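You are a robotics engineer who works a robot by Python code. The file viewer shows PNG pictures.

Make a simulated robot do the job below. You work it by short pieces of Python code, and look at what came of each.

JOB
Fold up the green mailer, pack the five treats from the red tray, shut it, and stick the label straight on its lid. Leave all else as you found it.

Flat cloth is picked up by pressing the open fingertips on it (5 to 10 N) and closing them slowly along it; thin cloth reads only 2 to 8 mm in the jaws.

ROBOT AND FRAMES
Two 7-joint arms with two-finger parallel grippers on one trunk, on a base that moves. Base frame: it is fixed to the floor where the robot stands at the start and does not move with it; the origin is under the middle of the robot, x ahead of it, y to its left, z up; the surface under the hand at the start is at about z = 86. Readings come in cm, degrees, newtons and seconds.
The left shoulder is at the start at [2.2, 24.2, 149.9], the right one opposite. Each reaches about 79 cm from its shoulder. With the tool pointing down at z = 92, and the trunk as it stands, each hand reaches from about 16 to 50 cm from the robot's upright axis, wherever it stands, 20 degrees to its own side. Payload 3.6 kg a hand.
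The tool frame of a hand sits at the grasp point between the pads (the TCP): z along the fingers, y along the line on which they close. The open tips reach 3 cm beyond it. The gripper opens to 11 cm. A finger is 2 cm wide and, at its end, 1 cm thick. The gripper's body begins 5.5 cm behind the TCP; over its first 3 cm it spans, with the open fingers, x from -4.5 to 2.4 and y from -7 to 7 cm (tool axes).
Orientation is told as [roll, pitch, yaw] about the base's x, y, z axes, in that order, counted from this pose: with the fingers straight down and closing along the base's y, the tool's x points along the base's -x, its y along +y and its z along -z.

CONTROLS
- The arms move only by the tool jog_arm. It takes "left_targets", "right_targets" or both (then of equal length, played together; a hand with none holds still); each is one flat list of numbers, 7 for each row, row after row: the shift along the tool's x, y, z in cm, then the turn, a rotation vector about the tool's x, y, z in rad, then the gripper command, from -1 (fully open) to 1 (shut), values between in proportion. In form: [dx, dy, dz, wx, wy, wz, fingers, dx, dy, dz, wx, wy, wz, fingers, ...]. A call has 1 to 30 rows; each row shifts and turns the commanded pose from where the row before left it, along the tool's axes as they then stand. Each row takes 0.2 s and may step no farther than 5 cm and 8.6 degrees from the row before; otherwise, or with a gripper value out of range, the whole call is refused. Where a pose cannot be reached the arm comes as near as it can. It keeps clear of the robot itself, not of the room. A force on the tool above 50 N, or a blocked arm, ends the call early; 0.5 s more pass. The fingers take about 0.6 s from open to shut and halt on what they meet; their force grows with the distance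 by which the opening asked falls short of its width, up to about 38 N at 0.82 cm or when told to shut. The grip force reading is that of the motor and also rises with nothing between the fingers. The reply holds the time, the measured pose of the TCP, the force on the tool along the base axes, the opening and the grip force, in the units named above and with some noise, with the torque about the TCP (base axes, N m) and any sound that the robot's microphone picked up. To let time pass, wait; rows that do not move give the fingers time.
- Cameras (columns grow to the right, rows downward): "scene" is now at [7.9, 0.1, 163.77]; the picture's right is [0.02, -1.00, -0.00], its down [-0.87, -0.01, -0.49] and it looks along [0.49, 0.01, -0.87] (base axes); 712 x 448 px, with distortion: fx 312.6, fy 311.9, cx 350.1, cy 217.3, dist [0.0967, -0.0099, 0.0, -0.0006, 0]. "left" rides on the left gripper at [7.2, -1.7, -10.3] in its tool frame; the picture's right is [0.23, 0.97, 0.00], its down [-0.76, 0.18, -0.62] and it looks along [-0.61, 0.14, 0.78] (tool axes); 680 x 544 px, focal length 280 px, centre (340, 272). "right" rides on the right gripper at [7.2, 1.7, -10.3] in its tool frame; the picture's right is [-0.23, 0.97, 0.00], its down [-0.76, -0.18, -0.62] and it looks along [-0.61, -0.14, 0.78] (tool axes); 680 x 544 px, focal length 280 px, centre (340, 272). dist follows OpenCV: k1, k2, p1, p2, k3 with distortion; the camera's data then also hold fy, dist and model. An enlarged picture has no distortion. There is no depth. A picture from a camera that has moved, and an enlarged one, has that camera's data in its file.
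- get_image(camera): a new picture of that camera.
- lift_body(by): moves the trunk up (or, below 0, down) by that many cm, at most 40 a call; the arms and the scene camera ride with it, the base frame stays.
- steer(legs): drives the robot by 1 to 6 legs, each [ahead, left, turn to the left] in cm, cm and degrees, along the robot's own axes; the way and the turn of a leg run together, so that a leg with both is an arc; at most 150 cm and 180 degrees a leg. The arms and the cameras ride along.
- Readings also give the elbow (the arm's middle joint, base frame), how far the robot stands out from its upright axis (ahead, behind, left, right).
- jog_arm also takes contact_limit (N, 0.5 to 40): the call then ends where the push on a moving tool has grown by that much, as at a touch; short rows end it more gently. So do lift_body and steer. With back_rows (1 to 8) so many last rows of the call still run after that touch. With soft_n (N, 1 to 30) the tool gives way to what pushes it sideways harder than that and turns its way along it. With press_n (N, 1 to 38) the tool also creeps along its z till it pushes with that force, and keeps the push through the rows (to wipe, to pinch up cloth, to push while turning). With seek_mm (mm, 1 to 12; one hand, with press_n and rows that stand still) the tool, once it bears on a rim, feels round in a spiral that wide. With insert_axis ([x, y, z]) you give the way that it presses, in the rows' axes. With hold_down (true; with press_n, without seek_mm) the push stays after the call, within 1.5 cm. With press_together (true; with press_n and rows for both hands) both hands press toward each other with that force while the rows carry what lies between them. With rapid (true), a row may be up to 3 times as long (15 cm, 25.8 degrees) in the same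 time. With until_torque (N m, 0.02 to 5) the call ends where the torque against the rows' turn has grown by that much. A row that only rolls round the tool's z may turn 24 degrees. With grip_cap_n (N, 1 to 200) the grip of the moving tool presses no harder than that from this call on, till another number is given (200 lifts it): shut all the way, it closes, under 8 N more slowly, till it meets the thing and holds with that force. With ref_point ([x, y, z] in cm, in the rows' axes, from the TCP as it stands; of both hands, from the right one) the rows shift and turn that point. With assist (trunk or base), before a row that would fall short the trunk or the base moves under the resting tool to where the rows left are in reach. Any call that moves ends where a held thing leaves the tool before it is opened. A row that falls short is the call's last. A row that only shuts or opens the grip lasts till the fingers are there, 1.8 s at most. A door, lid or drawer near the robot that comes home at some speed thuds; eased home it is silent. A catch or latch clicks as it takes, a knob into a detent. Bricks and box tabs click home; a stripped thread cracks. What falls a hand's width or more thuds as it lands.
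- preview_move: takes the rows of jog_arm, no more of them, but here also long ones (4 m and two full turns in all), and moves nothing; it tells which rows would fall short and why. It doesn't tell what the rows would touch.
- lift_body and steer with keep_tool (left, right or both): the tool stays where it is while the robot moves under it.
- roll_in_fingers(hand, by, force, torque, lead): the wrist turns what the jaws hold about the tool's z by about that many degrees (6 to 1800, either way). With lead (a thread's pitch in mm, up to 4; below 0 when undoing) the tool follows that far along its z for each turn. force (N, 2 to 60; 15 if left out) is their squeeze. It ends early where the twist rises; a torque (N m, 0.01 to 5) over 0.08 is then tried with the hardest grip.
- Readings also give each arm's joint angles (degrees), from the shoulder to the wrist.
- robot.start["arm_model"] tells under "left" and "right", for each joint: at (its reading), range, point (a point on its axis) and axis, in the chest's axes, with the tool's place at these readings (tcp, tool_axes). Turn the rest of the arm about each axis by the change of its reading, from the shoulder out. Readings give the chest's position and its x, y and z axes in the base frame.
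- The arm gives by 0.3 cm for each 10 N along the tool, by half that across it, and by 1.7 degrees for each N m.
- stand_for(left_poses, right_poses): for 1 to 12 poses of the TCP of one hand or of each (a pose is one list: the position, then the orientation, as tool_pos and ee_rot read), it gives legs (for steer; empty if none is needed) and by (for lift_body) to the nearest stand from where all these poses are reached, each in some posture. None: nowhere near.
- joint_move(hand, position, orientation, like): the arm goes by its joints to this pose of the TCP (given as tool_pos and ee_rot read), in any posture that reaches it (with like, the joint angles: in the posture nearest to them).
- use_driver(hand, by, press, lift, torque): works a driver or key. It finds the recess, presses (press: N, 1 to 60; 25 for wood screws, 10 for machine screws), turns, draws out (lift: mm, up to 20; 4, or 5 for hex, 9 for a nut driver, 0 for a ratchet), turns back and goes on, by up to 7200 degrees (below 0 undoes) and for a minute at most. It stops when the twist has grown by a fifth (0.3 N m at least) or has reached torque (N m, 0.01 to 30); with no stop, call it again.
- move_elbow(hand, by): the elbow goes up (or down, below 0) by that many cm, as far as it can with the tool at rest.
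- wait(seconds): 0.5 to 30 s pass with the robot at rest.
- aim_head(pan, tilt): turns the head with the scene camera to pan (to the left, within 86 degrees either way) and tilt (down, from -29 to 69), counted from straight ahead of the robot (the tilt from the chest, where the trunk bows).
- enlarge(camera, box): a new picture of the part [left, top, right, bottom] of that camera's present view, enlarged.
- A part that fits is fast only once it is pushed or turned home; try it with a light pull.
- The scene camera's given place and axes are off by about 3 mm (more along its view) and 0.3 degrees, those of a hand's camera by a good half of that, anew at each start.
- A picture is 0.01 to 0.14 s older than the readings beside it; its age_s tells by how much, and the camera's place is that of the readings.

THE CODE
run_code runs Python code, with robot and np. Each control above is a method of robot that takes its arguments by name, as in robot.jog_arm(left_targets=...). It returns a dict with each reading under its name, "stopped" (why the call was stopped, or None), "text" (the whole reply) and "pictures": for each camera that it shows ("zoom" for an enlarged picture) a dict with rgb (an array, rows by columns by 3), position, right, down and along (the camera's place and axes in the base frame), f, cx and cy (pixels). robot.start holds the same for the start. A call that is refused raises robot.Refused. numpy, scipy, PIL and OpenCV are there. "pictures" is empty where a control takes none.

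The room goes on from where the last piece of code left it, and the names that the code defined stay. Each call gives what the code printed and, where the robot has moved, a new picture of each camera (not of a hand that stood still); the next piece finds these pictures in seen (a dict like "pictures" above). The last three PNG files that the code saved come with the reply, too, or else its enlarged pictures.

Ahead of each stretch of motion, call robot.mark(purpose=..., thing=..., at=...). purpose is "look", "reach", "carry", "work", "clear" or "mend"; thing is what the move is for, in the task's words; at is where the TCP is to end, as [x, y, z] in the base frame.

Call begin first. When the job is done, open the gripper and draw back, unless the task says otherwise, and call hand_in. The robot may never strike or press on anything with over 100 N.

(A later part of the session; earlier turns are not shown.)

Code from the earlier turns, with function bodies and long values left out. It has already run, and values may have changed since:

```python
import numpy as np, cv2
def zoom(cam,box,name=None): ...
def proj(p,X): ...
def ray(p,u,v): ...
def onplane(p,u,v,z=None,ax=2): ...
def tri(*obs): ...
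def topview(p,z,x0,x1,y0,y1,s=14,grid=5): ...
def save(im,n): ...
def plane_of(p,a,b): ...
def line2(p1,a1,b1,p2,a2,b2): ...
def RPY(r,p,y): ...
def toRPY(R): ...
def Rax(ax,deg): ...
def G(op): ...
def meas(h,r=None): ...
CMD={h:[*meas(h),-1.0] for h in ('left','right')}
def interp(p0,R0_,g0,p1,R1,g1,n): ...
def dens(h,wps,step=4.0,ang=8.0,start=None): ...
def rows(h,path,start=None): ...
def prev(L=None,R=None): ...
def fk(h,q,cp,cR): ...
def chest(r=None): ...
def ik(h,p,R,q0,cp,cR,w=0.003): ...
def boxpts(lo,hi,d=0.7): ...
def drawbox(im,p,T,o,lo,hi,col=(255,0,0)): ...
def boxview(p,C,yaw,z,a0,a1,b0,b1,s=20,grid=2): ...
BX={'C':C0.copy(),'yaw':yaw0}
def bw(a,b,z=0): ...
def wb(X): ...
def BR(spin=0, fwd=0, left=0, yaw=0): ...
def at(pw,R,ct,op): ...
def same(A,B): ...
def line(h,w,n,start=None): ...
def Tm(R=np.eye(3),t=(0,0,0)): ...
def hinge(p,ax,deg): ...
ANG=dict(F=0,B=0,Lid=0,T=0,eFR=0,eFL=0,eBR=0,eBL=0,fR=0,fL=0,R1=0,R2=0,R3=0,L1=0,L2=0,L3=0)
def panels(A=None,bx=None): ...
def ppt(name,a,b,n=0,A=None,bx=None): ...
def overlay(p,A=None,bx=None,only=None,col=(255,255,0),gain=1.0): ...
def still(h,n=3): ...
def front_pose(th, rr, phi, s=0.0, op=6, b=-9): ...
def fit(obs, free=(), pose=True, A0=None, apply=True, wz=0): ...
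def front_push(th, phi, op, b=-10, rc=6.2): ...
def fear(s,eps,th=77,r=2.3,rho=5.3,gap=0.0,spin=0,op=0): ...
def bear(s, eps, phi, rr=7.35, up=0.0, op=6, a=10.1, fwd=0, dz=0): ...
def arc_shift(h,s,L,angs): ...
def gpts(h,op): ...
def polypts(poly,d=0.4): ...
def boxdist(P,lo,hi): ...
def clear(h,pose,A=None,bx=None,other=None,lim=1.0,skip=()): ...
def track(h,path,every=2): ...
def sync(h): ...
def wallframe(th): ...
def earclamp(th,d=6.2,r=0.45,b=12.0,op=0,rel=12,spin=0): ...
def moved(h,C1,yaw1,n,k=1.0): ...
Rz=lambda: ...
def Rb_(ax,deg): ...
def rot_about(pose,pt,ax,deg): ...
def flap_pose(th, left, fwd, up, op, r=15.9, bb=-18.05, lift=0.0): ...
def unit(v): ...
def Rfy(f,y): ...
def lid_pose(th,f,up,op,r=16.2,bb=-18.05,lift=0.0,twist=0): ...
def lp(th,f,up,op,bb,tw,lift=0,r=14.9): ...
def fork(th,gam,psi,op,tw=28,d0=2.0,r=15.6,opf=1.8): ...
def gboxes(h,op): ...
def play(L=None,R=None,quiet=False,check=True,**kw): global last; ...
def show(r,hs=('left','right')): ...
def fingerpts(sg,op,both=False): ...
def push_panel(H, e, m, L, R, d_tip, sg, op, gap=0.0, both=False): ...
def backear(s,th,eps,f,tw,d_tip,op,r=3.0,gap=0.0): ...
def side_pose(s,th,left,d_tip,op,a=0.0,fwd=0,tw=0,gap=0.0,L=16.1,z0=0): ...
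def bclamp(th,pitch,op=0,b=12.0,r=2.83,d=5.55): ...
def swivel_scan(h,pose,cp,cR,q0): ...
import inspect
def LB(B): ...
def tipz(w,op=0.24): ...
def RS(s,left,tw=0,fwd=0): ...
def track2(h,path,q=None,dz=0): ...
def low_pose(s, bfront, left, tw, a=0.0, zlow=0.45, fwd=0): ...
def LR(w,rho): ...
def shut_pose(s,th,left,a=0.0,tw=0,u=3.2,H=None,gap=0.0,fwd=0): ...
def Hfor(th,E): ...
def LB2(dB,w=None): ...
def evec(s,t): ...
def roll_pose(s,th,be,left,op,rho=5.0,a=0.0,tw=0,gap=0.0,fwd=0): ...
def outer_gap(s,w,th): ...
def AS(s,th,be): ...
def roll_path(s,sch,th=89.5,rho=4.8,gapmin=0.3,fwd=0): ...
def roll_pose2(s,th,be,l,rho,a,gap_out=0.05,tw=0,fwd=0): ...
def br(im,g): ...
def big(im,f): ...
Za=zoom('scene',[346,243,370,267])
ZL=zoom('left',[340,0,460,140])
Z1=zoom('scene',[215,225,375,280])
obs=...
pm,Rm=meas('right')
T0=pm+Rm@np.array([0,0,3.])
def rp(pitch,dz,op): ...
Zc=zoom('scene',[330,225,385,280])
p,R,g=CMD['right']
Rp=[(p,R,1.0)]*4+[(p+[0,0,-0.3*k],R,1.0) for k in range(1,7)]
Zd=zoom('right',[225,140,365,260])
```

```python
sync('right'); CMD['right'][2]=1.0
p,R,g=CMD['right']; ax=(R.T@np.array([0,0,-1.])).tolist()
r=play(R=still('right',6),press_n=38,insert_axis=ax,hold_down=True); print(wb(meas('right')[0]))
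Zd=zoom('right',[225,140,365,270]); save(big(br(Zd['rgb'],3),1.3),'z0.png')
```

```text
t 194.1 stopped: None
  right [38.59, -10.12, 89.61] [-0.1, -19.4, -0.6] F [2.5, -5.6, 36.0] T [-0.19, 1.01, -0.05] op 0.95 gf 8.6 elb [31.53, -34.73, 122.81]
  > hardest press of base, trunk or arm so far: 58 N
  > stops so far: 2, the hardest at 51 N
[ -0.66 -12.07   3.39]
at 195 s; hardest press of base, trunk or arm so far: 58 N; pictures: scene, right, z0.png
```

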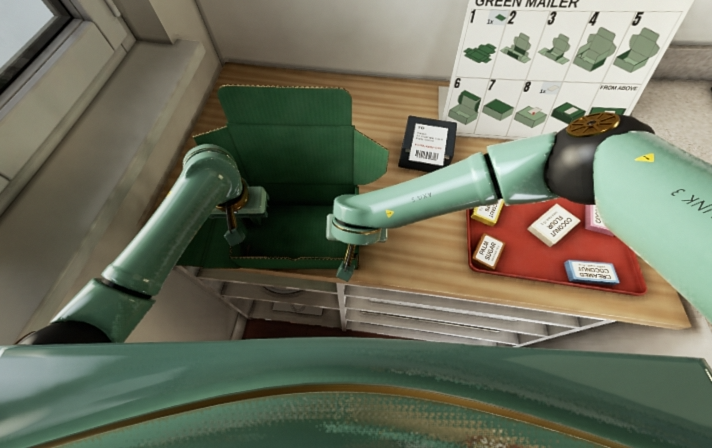

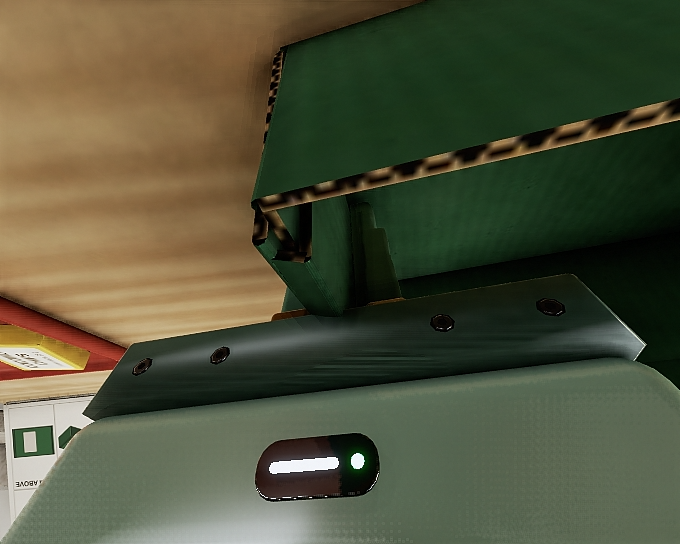

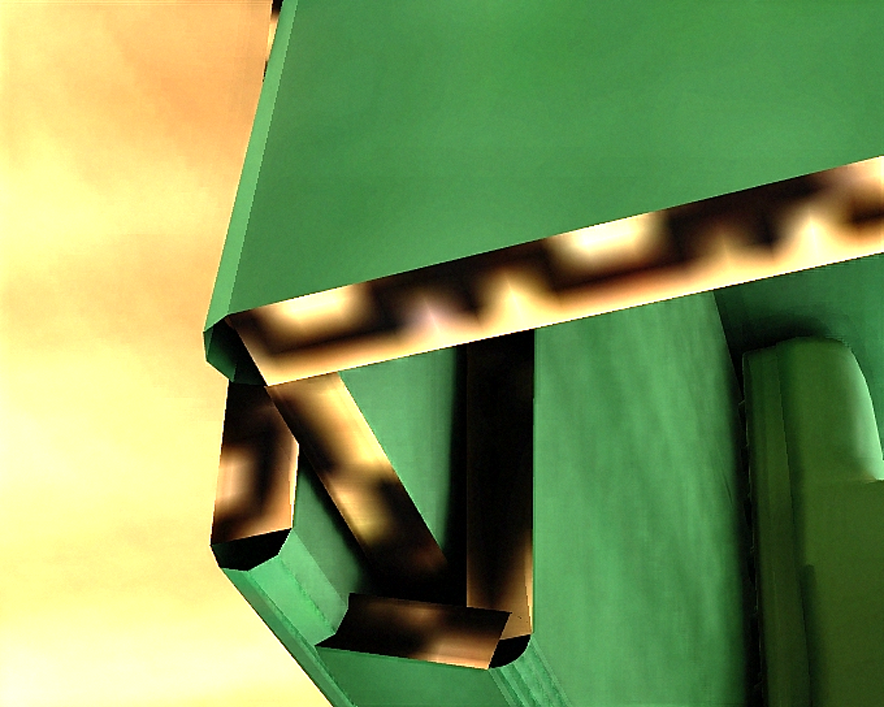

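```python
print('cam',wb(Zd['position']))
def P_(u,v,a): return wb(onplane(Zd,u/1.3,v/1.3,39.25+a,ax=0))[1:].round(2)
for a0 in (0,):
    print('spine',[P_(u,v,-7.52+a0) for u,v in ((349,593),(511,612),(488,668),(316,646))])
    print('inner',[P_(u,v,-7.5+a0) for u,v in ((466,607),(533,635),(466,345),(534,332))])
    print('R1',[P_(u,v,-7.93+a0) for u,v in ((210,545),(292,528),(229,383),(298,445))])
Ze=zoom('right',[225,20,365,150]); save(big(br(Ze['rgb'],2.5),1.3),'z1.png')
Zf=zoom('right',[300,180,400,330]); save(big(br(Zf['rgb'],4),1.5),'z2.png')
Z3=zoom('scene',[185,75,395,235]); im=overlay(Z3,A={'B':87},gain=2.4); save(big((0.3*im+0.7*br(Z3['rgb'],2.4)).astype(np.uint8),1.5),'z0.png')
```

```text
cam [-10.83 -10.25  10.61]
spine [array([-11.82,   7.82]), array([-11.32,   8.01]), array([-11.39,   8.19]), array([-11.92,   7.99])]
inner [array([-11.47,   7.94]), array([-11.27,   8.09]), array([-11.47,   6.88]), array([-11.24,   6.89])]
R1 [array([-12.04,   7.9 ]), array([-11.8,   7.9]), array([-12.04,   7.29]), array([-11.81,   7.6 ])]
at 196 s; hardest press of base, trunk or arm so far: 58 N; pictures: z1.png, z2.png, z0.png
```

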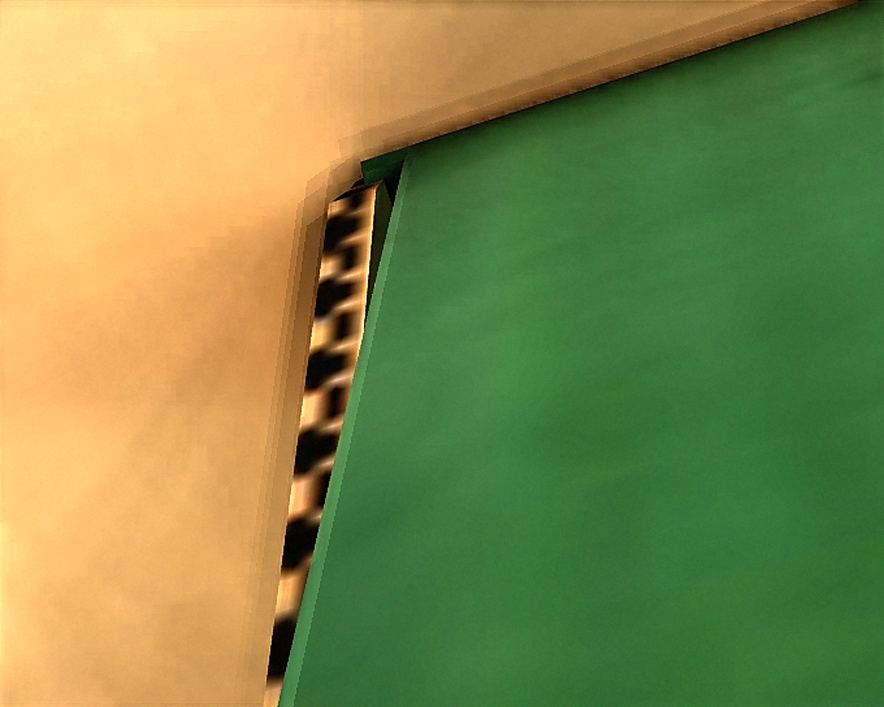

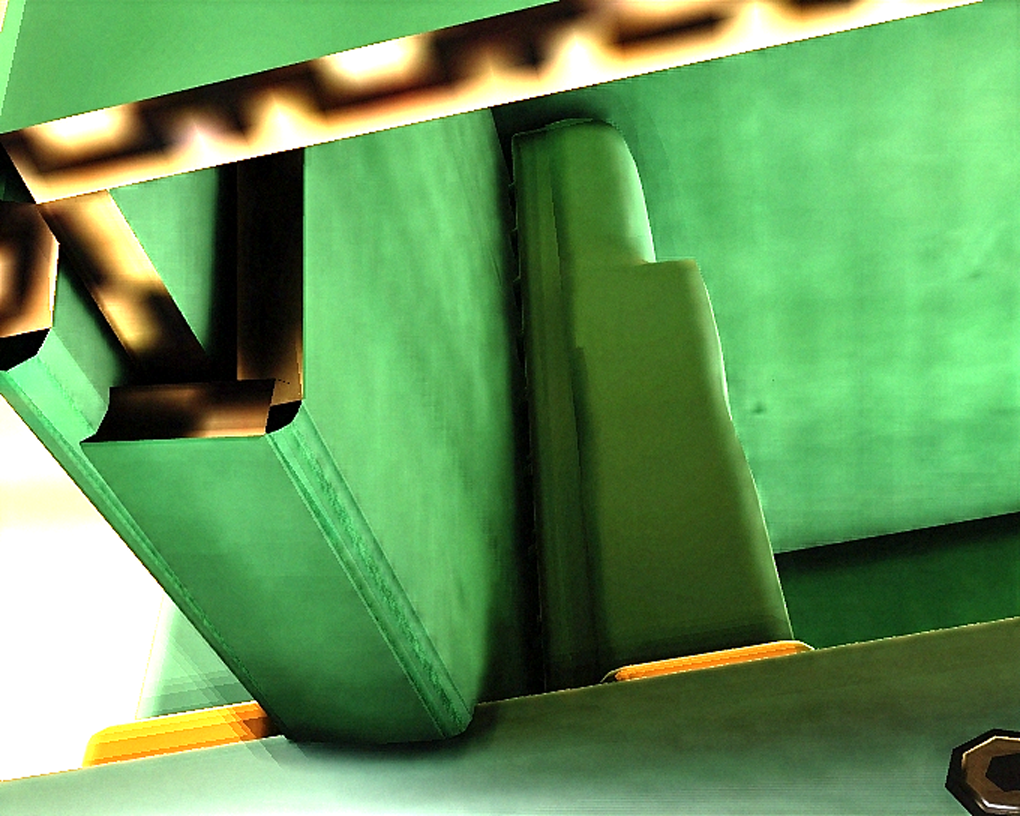

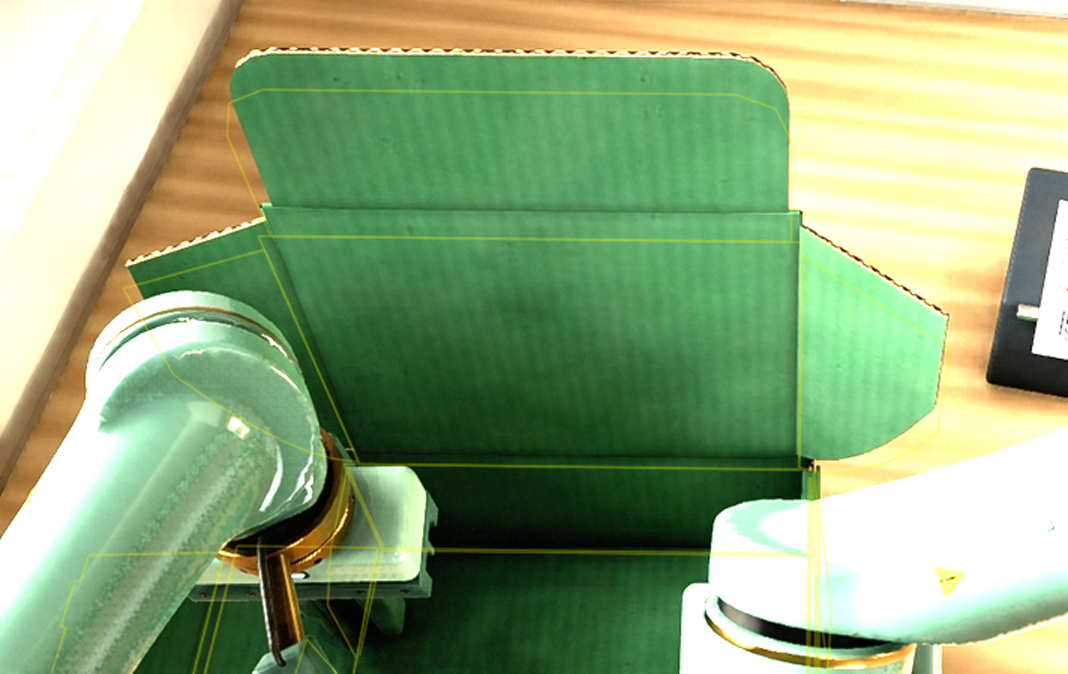

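```python
r=robot.wait(seconds=1.0); last=r; show(r,('right',))
Zd=zoom('right',[225,150,365,280]); save(big(br(Zd['rgb'],3),1.3),'z0.png')
```

```text
t 197.5 stopped: None
  right [38.46, -9.97, 89.4] [0.1, -19.0, -0.5] F [1.0, -6.2, 38.2] T [-0.18, 1.25, -0.06] op 0.95 gf 8.9 elb [31.4, -34.68, 122.71]
  > hardest press of base, trunk or arm so far: 58 N
  > stops so far: 2, the hardest at 51 N
at 197 s; hardest press of base, trunk or arm so far: 58 N; pictures: scene, z0.png
```

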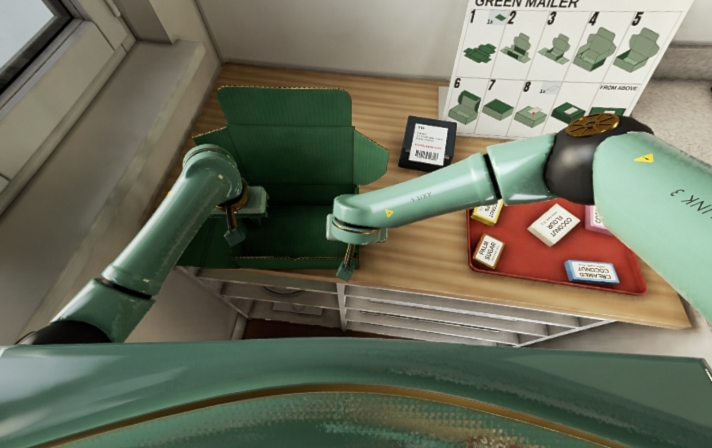

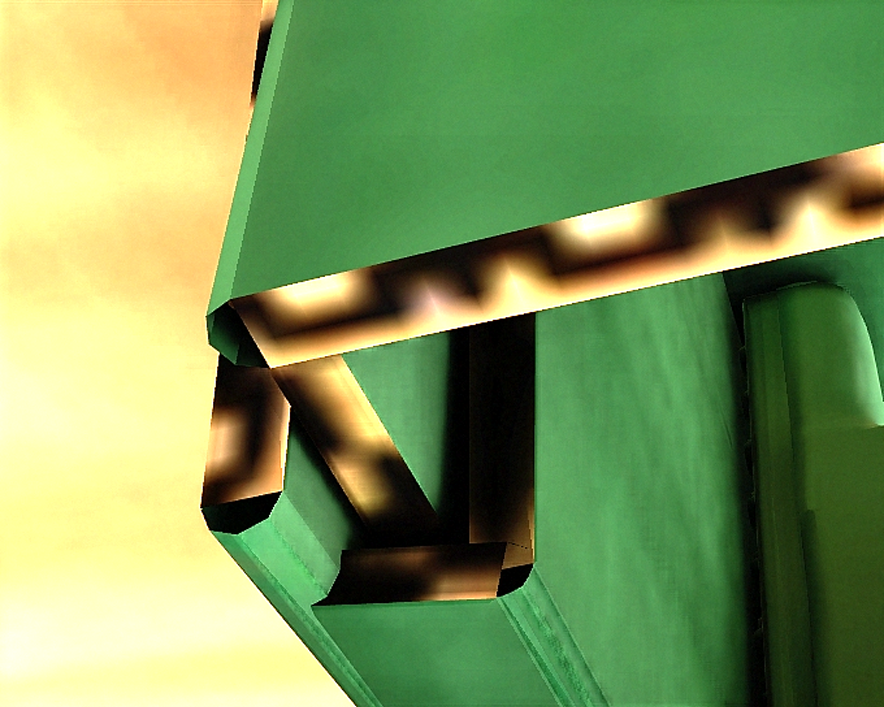

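```python
print([l for l in last['text'].split('\n') if 'ound' in l or 'click' in l])
pm,Rm=meas('right'); sync('right'); CMD['right'][2]=1.0
T0=pm+Rm@np.array([0,0,3.]); print(wb(T0))
Rp=[rp(19.5,0.1,1.2),rp(18,0.5,2.0),rp(11,0.9,2.0),rp(4,1.2,2.0),rp(0,1.3,2.0)]
robot.mark(purpose='work',thing='mailer right tabs',at=[float(v) for v in Rp[-1][0]])
r=play(R=Rp+[Rp[-1]],grip_cap_n=200); print(wb(meas('right')[0]))
Zb=zoom('right',[230,0,400,210]); save(big(br(Zb['rgb'],3),1.5),'z1.png')
Za=zoom('scene',[346,243,370,267]); save(big(br(Za['rgb'],2.2),1.2),'z2.png')
```

```text
[]
[  0.18671148 -11.92328745   0.34344859]
t 199.5 stopped: None
  right [39.15, -10.33, 90.88] [0.1, -1.5, 0.0] F [0.7, 0.2, -1.1] T [-0.02, 0.02, -0.01] op 2.04 gf 0.1 elb [31.71, -34.87, 123.98]
  > hardest press of base, trunk or arm so far: 58 N
  > stops so far: 2, the hardest at 51 N
[ -0.1  -12.28   4.66]
at 199 s; hardest press of base, trunk or arm so far: 58 N; pictures: scene, right, z1.png, z2.png
```

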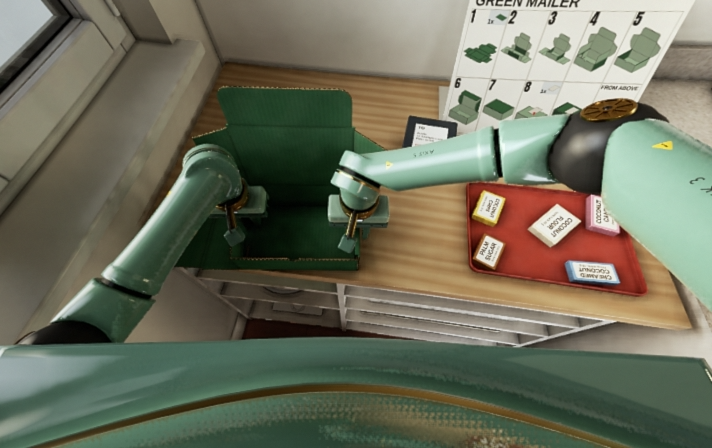

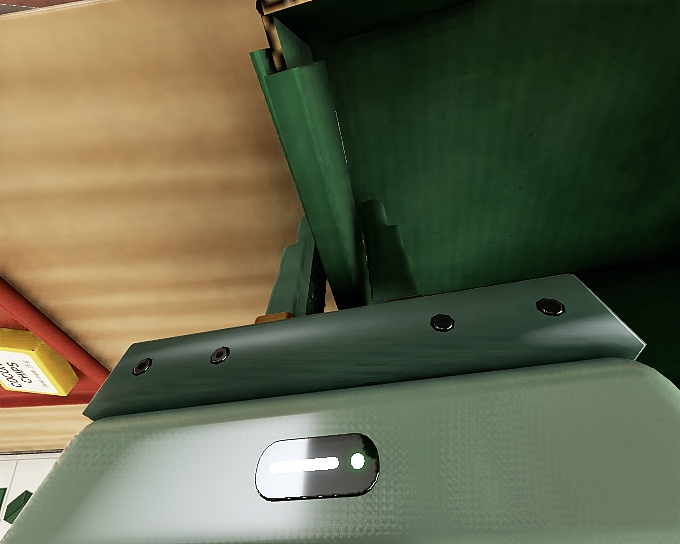

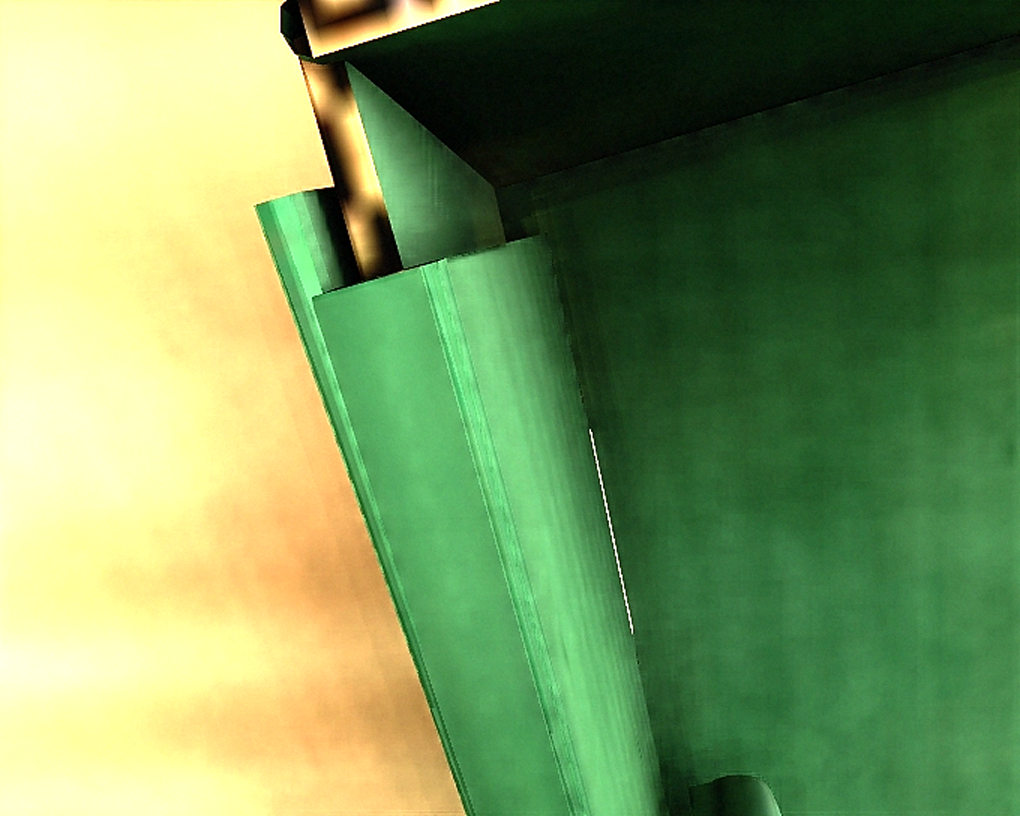

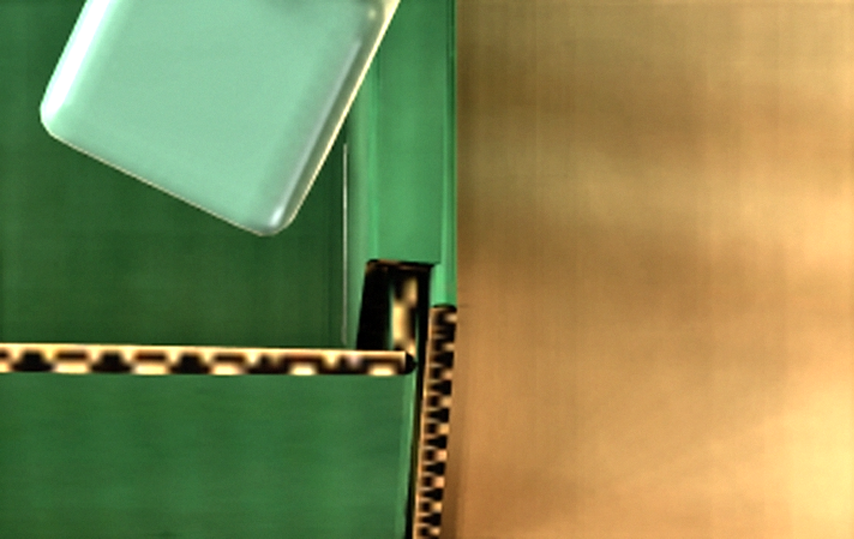

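```python
sync('right'); CMD['right'][2]=G(2.0)
T0=np.array([39.45,-10.0,86.22+1.66])
Rp=[rp(p_,0,1.8) for p_ in (7,14,20.5,26)]+[rp(26,-0.35,1.8)]
robot.mark(purpose='work',thing='mailer right tabs',at=[float(v) for v in Rp[-1][0]])
r=play(R=Rp)
p,R,g=CMD['right']; ax=(R.T@np.array([0,0,-1.])).tolist()
r=play(R=still('right',10),press_n=38,insert_axis=ax,hold_down=True); print(wb(meas('right')[0]))
Zd=zoom('right',[215,180,365,320]); save(big(br(Zd['rgb'],3),1.3),'z0.png')
```

```text
t 200.7 stopped: None
  right [38.21, -9.86, 90.28] [0.0, -26.1, -0.1] F [-0.2, 1.3, 2.7] T [-0.05, 0.16, -0.04] op 1.84 gf 0.0 elb [32.19, -33.25, 124.32]
  > hardest press of base, trunk or arm so far: 58 N
  > stops so far: 2, the hardest at 51 N
t 202.9 stopped: None
  right [37.94, -9.75, 89.51] [0.5, -23.8, -0.2] F [-1.0, -4.6, 37.9] T [0.11, 1.63, 0.07] op 1.84 gf 0.0 elb [31.9, -33.31, 123.75]
  > hardest press of base, trunk or arm so far: 58 N
  > stops so far: 2, the hardest at 51 N
[ -1.31 -11.7    3.29]
at 203 s; hardest press of base, trunk or arm so far: 58 N; pictures: scene, right, z0.png
```

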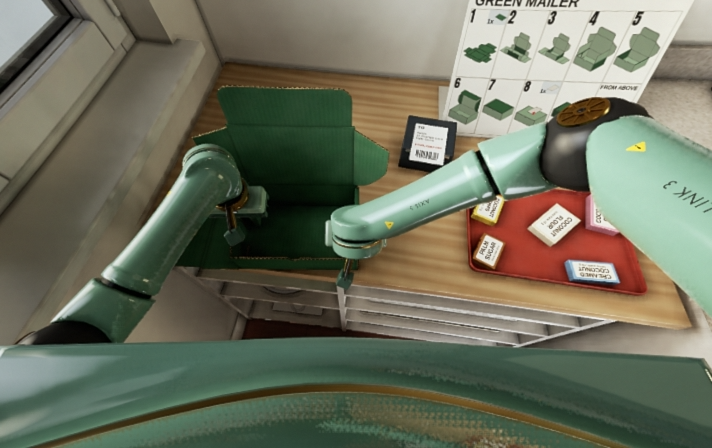

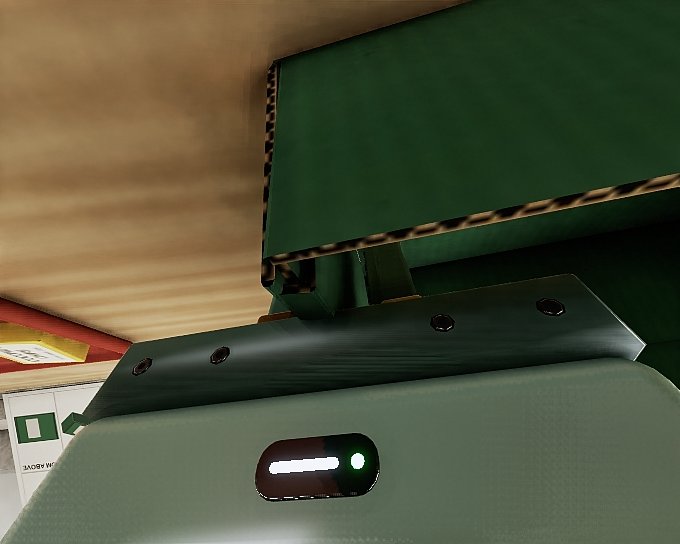

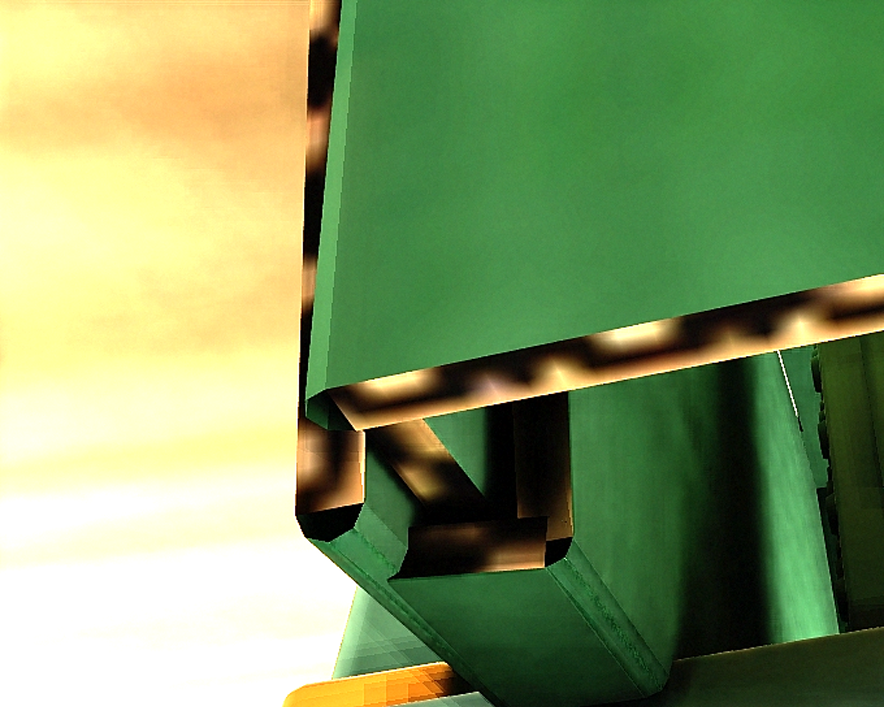

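```python
ANG.update(F=86,B=85.5,R1=90,R2=85,R3=95,eFR=90,eBR=90,eBL=84)
BX0={'C':BX['C'].copy(),'yaw':BX['yaw']}
def sill_dist(h,q,cp,cR):
    p,T,pts=fk(h,q,cp,cR); e,w=pts[3],pts[5]
    S=np.vstack([pts[1]+(e-pts[1])*np.linspace(0.4,1,6)[:,None],e+(w-e)*np.linspace(0,1,12)[:,None],w+(p-w)*np.linspace(0,0.6,5)[:,None]])
    yy=38.2-0.111*S[:,0]; dy=np.maximum(yy-S[:,1],0); dz=np.maximum(np.maximum(S[:,2]-101.2,97.3-S[:,2]),0)
    return (np.hypot(dy,dz)-6).min(), S[:,1].max()
BX['C']=np.array([39.6,-9.0,86.22]); BX['yaw']=-2.0
def RR(w,roll): return rot_about(w,(0,-12.32,-0.19),(1,0,0),roll)
cp,cR=chest()
for tw in (0,-15,15):
    pth=[RR(roll_pose(1,th,be,40+ro,op,rho,0,tw),ro) for ro,th,be,op,rho in ((25,0,0,0,5),(20,12,6,0,5),(14,25,13,0,4.8),(7,42,19,0,4.6),(0,60,19,3,4.7),(0,75,20,6,4.9),(0,88,23,7.5,5.1))]
    pth+=[roll_pose2(1,88,be,l,5,0) for be,l in ((70,35),(100,22),(131,11),(160,2))]
    Q,E,EL=track2('left',dens('left',[pth[0]])+pth)
    print('tw',tw,E.max().round(2))
    for q,el,w in zip(Q[-11:],EL[-11:],pth): print('  ',q.round(0),el.round(0),w[0].round(0),np.round(sill_dist('left',q,cp,cR),1))
for pit in (24,10):
    w0=at(bw(0.3,-11.9,1.2),BR(fwd=pit),[0,0,3],0)
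    Q,E,EL=track2('right',[w0,RR(w0,12),RR(w0,25)]); print(Q.round(0),E.round(1))
BX.update(BX0)
```

```text
tw 0 0.0
   [  18.   32.   -8.   95.  116. -120.   57.] [ 13.  31. 111.] [ 40.  16. 102.] [ 5.  31.5]
   [  18.   33.   -8.   96.  117. -120.   59.] [ 13.  32. 111.] [ 40.  16. 103.] [ 5.1 31.8]
   [  18.   32.   -9.   97.  116. -120.   59.] [ 13.  31. 111.] [ 40.  15. 103.] [ 5.1 31.3]
   [  18.   30.  -10.   98.  112. -119.   60.] [ 13.  30. 110.] [ 40.  13. 102.] [ 5.1 30.1]
   [  16.   27.   -9.   95.  108. -117.   55.] [ 12.  29. 109.] [40. 12. 99.] [ 5.4 28.6]
   [  17.   25.  -11.   97.  106. -117.   58.] [ 13.  28. 109.] [ 40.  10. 100.] [ 5.9 27.6]
   [  17.   22.  -14.   98.  102. -115.   60.] [ 13.  26. 108.] [40.  7. 99.] [ 6.9 25.9]
   [  18.   16.  -19.   97.   91. -114.   62.] [ 13.  23. 107.] [40.  3. 97.] [ 9.1 22.9]
   [  20.   14.  -26.   97.   81. -119.   70.] [ 15.  22. 107.] [40.  2. 95.] [10.3 21.5]
   [  22.   12.  -32.   94.   73. -123.   76.] [ 16.  20. 108.] [40.  2. 94.] [11.5 20.2]
   [  24.   11.  -36.   91.   68. -127.   80.] [ 16.  19. 108.] [40.  2. 92.] [12.4 19.2]
tw -15 0.0
   [  18.   32.   -7.   95.  115. -121.   72.] [ 13.  31. 111.] [ 40.  16. 102.] [ 5.  31.2]
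   [  18.   33.   -7.   96.  117. -121.   73.] [ 13.  32. 111.] [ 40.  16. 103.] [ 5.1 31.6]
   [  18.   32.   -8.   97.  116. -121.   74.] [ 13.  31. 111.] [ 40.  15. 102.] [ 5.1 31.2]
   [  18.   29.   -9.   97.  112. -120.   74.] [ 13.  30. 110.] [ 40.  13. 102.] [ 5.1 29.9]
   [  16.   26.   -9.   96.  108. -118.   71.] [ 12.  29. 109.] [40. 12. 99.] [ 5.4 28.6]
   [  15.   25.  -11.   99.  106. -117.   74.] [ 12.  28. 109.] [ 39.  10. 100.] [ 5.7 27.7]
   [  15.   22.  -13.  100.  102. -116.   76.] [ 12.  26. 108.] [ 39.   7. 100.] [ 6.7 26. ]
   [  17.   16.  -18.   97.   91. -114.   62.] [ 13.  23. 107.] [40.  3. 97.] [ 9.3 22.6]
   [  20.   14.  -25.   97.   81. -119.   70.] [ 15.  21. 107.] [40.  2. 95.] [10.5 21.2]
   [  22.   12.  -31.   94.   73. -123.   76.] [ 16.  20. 107.] [40.  2. 94.] [11.7 19.9]
   [  23.   10.  -35.   91.   68. -127.   80.] [ 16.  19. 108.] [40.  2. 92.] [12.6 18.9]
tw 15 0.0
   [  18.   33.   -8.   95.  115. -119.   41.] [ 13.  32. 111.] [ 40.  16. 102.] [ 5.  31.7]
   [  18.   34.   -9.   96.  117. -119.   43.] [ 13.  32. 111.] [ 40.  16. 103.] [ 5.1 32. ]
   [  18.   33.   -9.   97.  116. -119.   43.] [ 13.  32. 111.] [ 40.  15. 102.] [ 5.1 31.6]
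   [  18.   30.  -10.   97.  112. -118.   44.] [ 13.  30. 110.] [ 40.  13. 102.] [ 5.1 30.4]
   [  17.   27.  -10.   94.  108. -116.   40.] [ 13.  29. 109.] [41. 12. 99.] [ 5.4 28.8]
   [  19.   25.  -12.   95.  106. -116.   43.] [ 14.  28. 109.] [ 41.  10. 100.] [ 6.  27.7]
   [  19.   22.  -15.   96.  102. -115.   44.] [ 14.  26. 108.] [ 41.   7. 100.] [ 7.  25.9]
   [  18.   17.  -20.   97.   91. -113.   62.] [ 14.  23. 107.] [40.  3. 97.] [ 8.8 23.3]
   [  21.   15.  -27.   97.   81. -118.   70.] [ 15.  22. 108.] [40.  2. 95.] [10.  21.9]
   [  23.   13.  -33.   94.   74. -122.   76.] [ 16.  21. 108.] [40.  2. 94.] [11.2 20.5]
   [  24.   11.  -37.   91.   69. -127.   80.] [ 17.  19. 108.] [40.  2. 92.] [12.2 19.5]
[[  83.   17. -137.  104. -164.   65.  -75.]
 [  79.   28. -130.  105. -164.   52.  -77.]
 [  30.   44.  -70.  105. -164.   52. -121.]] [0.  0.8 0.3]
[[  78.   23. -123.   97. -142.   64. -103.]
 [  74.   32. -119.  100. -141.   51. -103.]
 [  70.   40. -116.   99. -133.   33. -107.]] [0. 0. 0.]
at 203 s; hardest press of base, trunk or arm so far: 58 N; pictures: none, as the robot has not moved
```

```python
sync('right'); CMD['right'][2]=G(1.8); sync('left'); CMD['left'][2]=G(1.6)
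T0=np.array([39.5,-9.95,86.22+1.7])
Rp=[rp(24.5,-0.6,1.8),rp(19,-0.1,1.8),rp(12,0,1.8),rp(5,0.1,1.6),rp(5,0.1,0),rp(5,0.1,0),rp(5,0.1,0)]
p,R,g=CMD['left']
Lp=dens('left',[(p+[-0.3,0.1,4.5],R,G(1.8),2.5),(p+[-1.0,0.2,9.0],BR(fwd=4,left=-4),G(1.6),2.5),(p+[-1.8,1.2,11.5],BR(fwd=1,left=-12),1.0,2)])
for w in Lp: print(wb(w[0]).round(1),clear('left',w,lim=1.2,skip=('eBL',)))
robot.mark(purpose='reach',thing='mailer right wall',at=[float(v) for v in Rp[-1][0]])
r=play(Lp,Rp)
```

```text
[ 2.4 11.6  6.2] []
[ 2.2 11.6  8.5] []
[ 1.9 11.7 10.7] []
[ 1.5 11.7 13. ] []
[ 1.1 12.2 14.2] []
[ 0.8 12.7 15.5] []
t 204.5 stopped: None
  left [40.24, 14.68, 101.47] [-11.8, -1.1, 0.2] F [-0.4, -0.2, 0.8] T [0.01, 0.0, 0.0] op 0.01 gf 29.3 elb [14.64, 28.58, 110.16]
  right [39.28, -10.25, 91.19] [-0.4, -7.8, 0.1] F [-1.1, 0.7, 3.2] T [0.1, -0.34, 0.03] op 0.87 gf 37.6 elb [32.66, -33.79, 125.63]
  > hardest press of base, trunk or arm so far: 58 N
  > stops so far: 2, the hardest at 51 N
at 205 s; hardest press of base, trunk or arm so far: 58 N; pictures: scene, right, left
```

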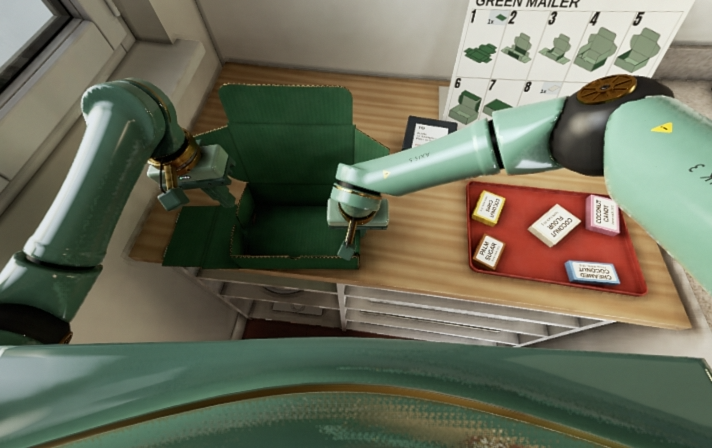

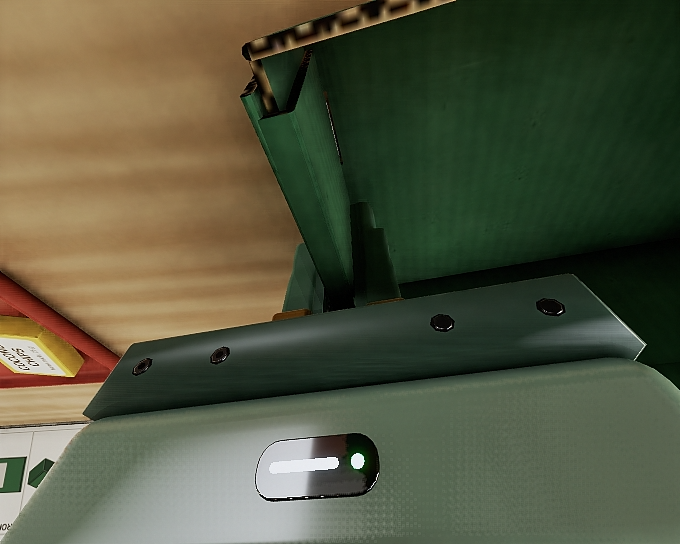

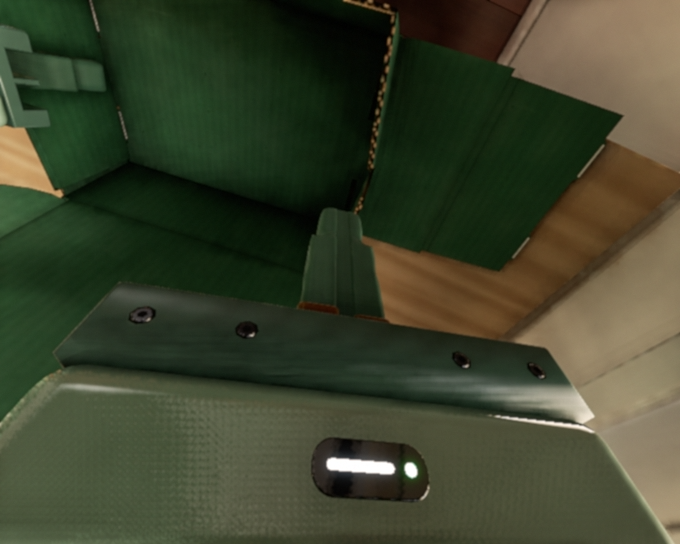

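```python
ZL=zoom('left',[95,85,155,175]); save(big(br(ZL['rgb'],3.5),1.5),'z0.png')
ZL2=zoom('left',[100,100,145,145]); save(big(br(ZL2['rgb'],3.5),1.5),'z1.png')
Z1=zoom('scene',[150,170,390,285]); save(big(br(Z1['rgb'],2.4),2),'z2.png')
```

```text
at 205 s; hardest press of base, trunk or arm so far: 58 N; pictures: z0.png, z1.png, z2.png
```

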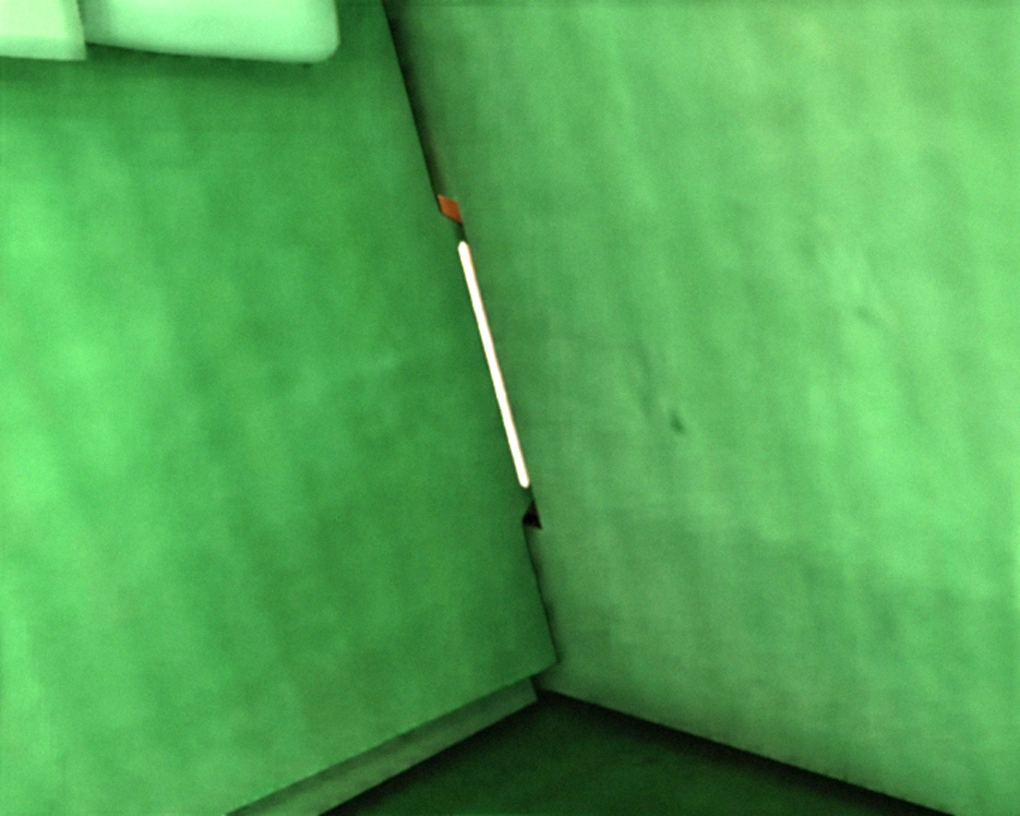

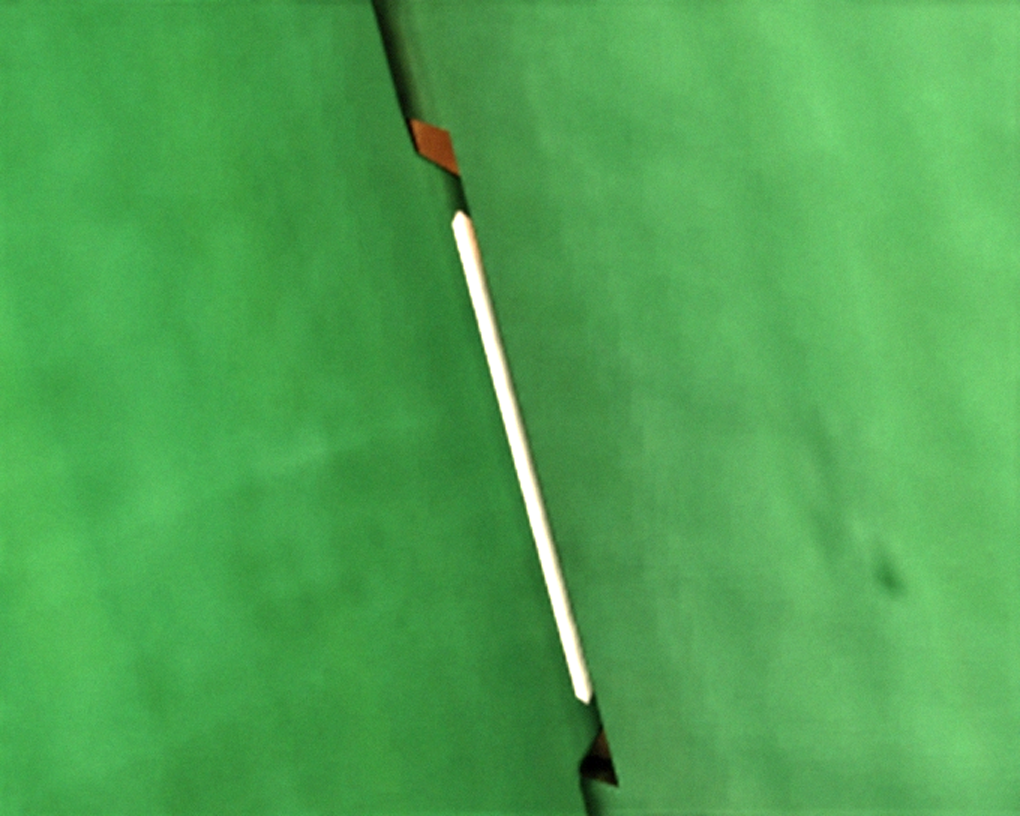

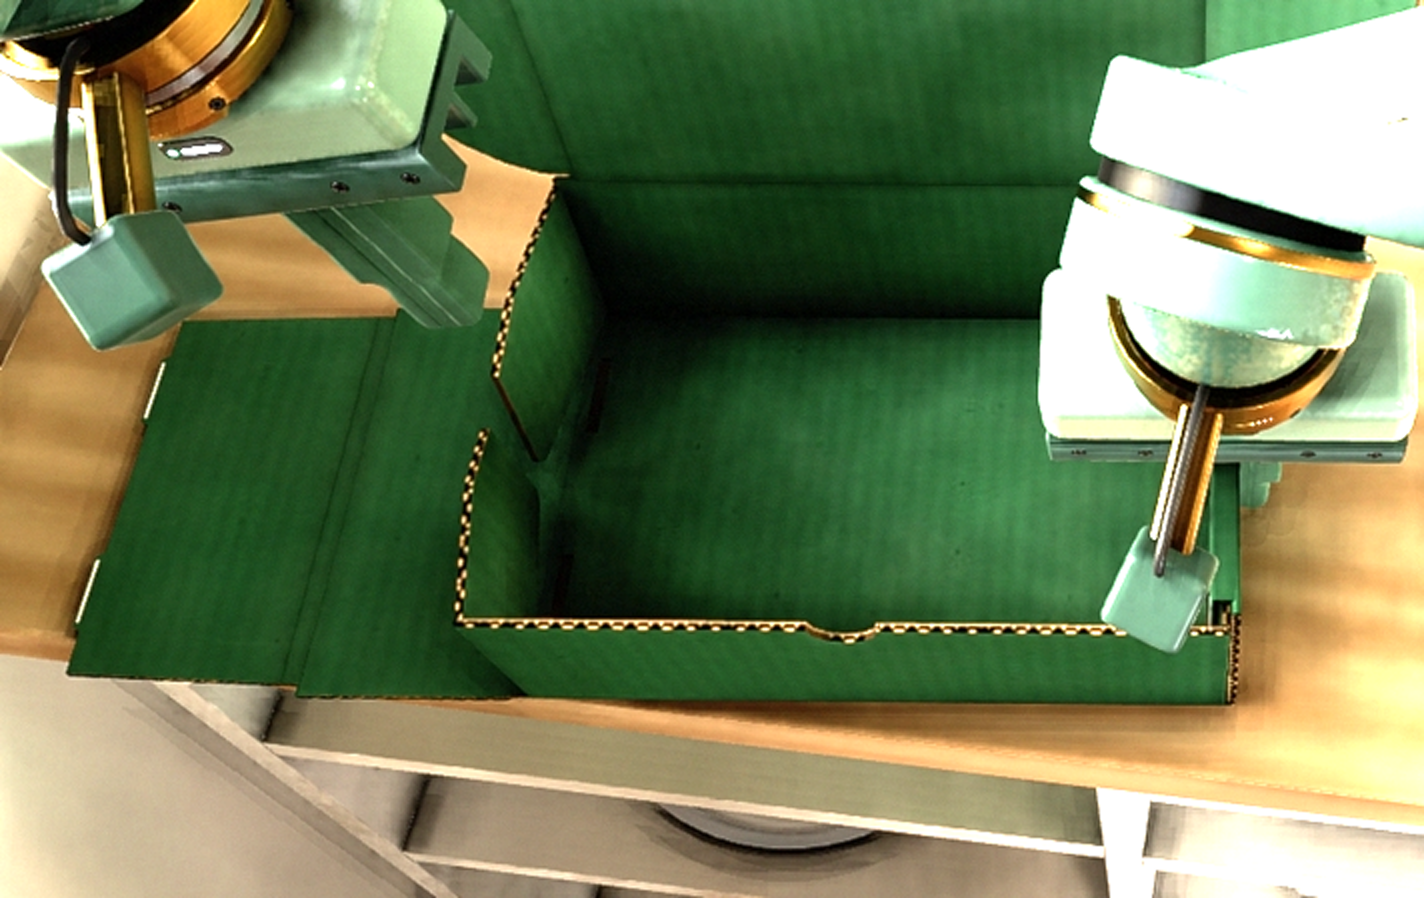

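```python
obs=[(Z1,34,337,'L3',-7.2,28.15),(Z1,91,160,'L3',7.2,28.15),(Z1,148,348,'L1',-7.93,20.05),(Z1,198,154.5,'L1',7.93,20.05),(Z1,229,312,'F',-15.5,11.95),(Z1,614,315,'F',-15.5,-11.95),(Z1,616,351,'base',-7.9,-12.2),(Z1,277,89,'B',15.65,11.95),(Z1,248,189,'eBL',13.75,19.3),(Z1,243,215,'eFL',-13.75,19.3)]
fit(obs,free=('F','B','eBL','eFL'))
_src=inspect.getsource(panels).replace("M0=Tm(Rax([0,0,1],bx['yaw']),bx['C']); P={}","M0=Tm(Rax([0,0,1],bx['yaw']),bx['C'])@Tm(Rax([1,0,0],A.get('roll',0)),np.array([0,-12.32,-0.19])-Rax([1,0,0],A.get('roll',0))@np.array([0,-12.32,-0.19])); P={}")
exec(_src); ANG['roll']=0
sync('right'); CMD['right'][0]=meas('right')[0]; CMD['right'][2]=1.0; sync('left')
RG=(wb(CMD['right'][0]),Rz().T@CMD['right'][1]); print(RG[0])
def Rhold(): return (bw(*RG[0]),Rz()@RG[1],1.0)
C1=np.array([39.7,-9.0,86.22]); Y1=-2.0
mv=moved('right',C1,Y1,7); mv=[(p+[0,0,0.3*np.sin(np.pi*(i+1)/7)**0.5 if i<6 else 0],R,g) for i,(p,R,g) in enumerate(mv)]
BXold=dict(BX); BX['C']=C1; BX['yaw']=Y1
Rp=mv+[RR(Rhold(),ro) for ro in (2,6,11,16,20.5,24,25)]
ctc=RR(roll_pose(1,0,0,65,0,5.0),25)
preL=(ctc[0]+Rz()@np.array([0,6.0,-0.3]),ctc[1],1.0)
Lp=dens('left',[(preL[0],preL[1],1.0,1.2)],ang=4); print(len(Lp),preL[0])
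for i,ro in enumerate((2,6,11,16,20.5,24,25)):
    print(ro,clear('left',preL,A={'roll':ro},lim=2.5),clear('right',Rp[7+i],A={'roll':ro},lim=2,skip=('R1','R2','R3','eFR','eBR','base')))
Q,E,EL=track2('left',Lp); print(Q[-1].round(0),EL[-1].round(0),sill_dist('left',Q[-1],cp,cR))
Q,E,EL=track2('right',Rp); print(Q[-1].round(0),E.max())
prev(Lp,Rp);
```

```text
C [39.66  2.1  86.22] yaw 0.4 {'F': np.float64(86.8), 'B': np.float64(84.2), 'eBL': np.float64(82.0), 'eFL': np.float64(81.9)} res [0.22 0.08 0.16 0.07 0.08 0.16 0.21 0.14 0.07 0.23]
[ -0.46802681 -12.34824891   4.97      ]
8 [ 40.78846475  22.16955229 101.57084657]
2 [] []
6 [] [('f-', 'table', 1.9)]
11 [] [('f-', 'table', 1.8)]
16 [] [('f+', 'table', 2.0), ('f-', 'table', 1.7)]
20.5 [] [('f+', 'table', 1.9), ('f-', 'table', 1.6)]
24 [] [('f+', 'table', 1.9), ('f-', 'table', 1.5)]
25 [] [('f+', 'table', 1.8), ('f-', 'table', 1.4)]
[  18.   30.    4.   88.  121. -136.   56.] [ 13.  31. 111.] (np.float64(3.0726753223025494), np.float64(34.31656695848575))
[  72.   41. -117.   99. -126.   33. -113.] 0.0003998428881727495
every row is in reach
at 205 s; hardest press of base, trunk or arm so far: 58 N; pictures: scene
```

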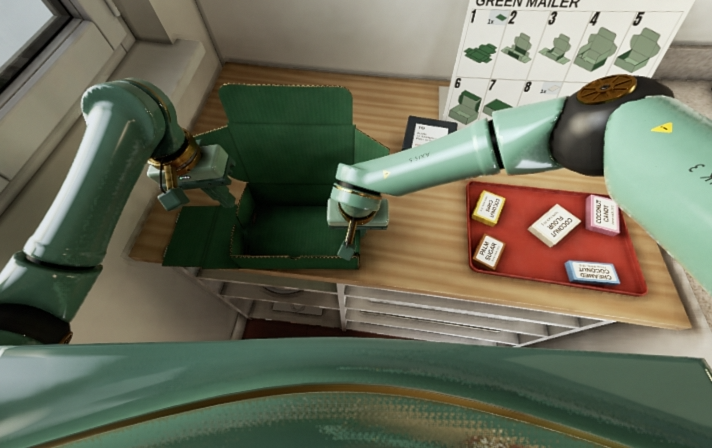

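```python
ctc=RR(roll_pose(1,0,0,59,0,5.0),25)
preL=(ctc[0]+Rz()@np.array([0,5.3,-0.3]),ctc[1],1.0)
Lp=line('left',preL,9)
print([clear('left',preL,A={'roll':ro},lim=2.0) for ro in (11,16,20.5,25)])
Q,E,EL=track2('left',Lp); print(Q[-1].round(0),EL[-1].round(0),sill_dist('left',Q[-1],cp,cR))
robot.mark(purpose='carry',thing='mailer',at=[float(v) for v in Rp[-1][0]])
r=play(Lp,Rp+[Rp[-1]]); print(r['left_joint angles'],sill_dist('left',np.array(r['left_joint angles']),*chest()))
```

```text
[[], [], [], []]
[  18.   29.    2.   92.  116. -136.   59.] [ 13.  30. 110.] (np.float64(4.275007427495174), np.float64(31.982940809629405))
t 207.7 stopped: None
  left [40.74, 21.49, 101.4] [-34.2, -0.2, -2.2] F [-0.2, 0.7, 0.5] T [0.01, -0.03, 0.01] op 0.01 gf 29.5 elb [12.95, 30.67, 110.71]
  right [38.64, -23.38, 90.73] [24.7, -6.8, -5.2] F [-1.5, 1.0, 3.1] T [0.03, -0.35, 0.11] op 0.87 gf 37.9 elb [25.89, -51.62, 125.81]
  > hardest press of base, trunk or arm so far: 58 N
  > stops so far: 2, the hardest at 51 N
[17.7, 30.1, 1.1, 92.5, 115.8, -134.3, 58.8] (np.float64(4.369834151396361), np.float64(32.064203407918264))
at 208 s; hardest press of base, trunk or arm so far: 58 N; pictures: scene, right, left
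```

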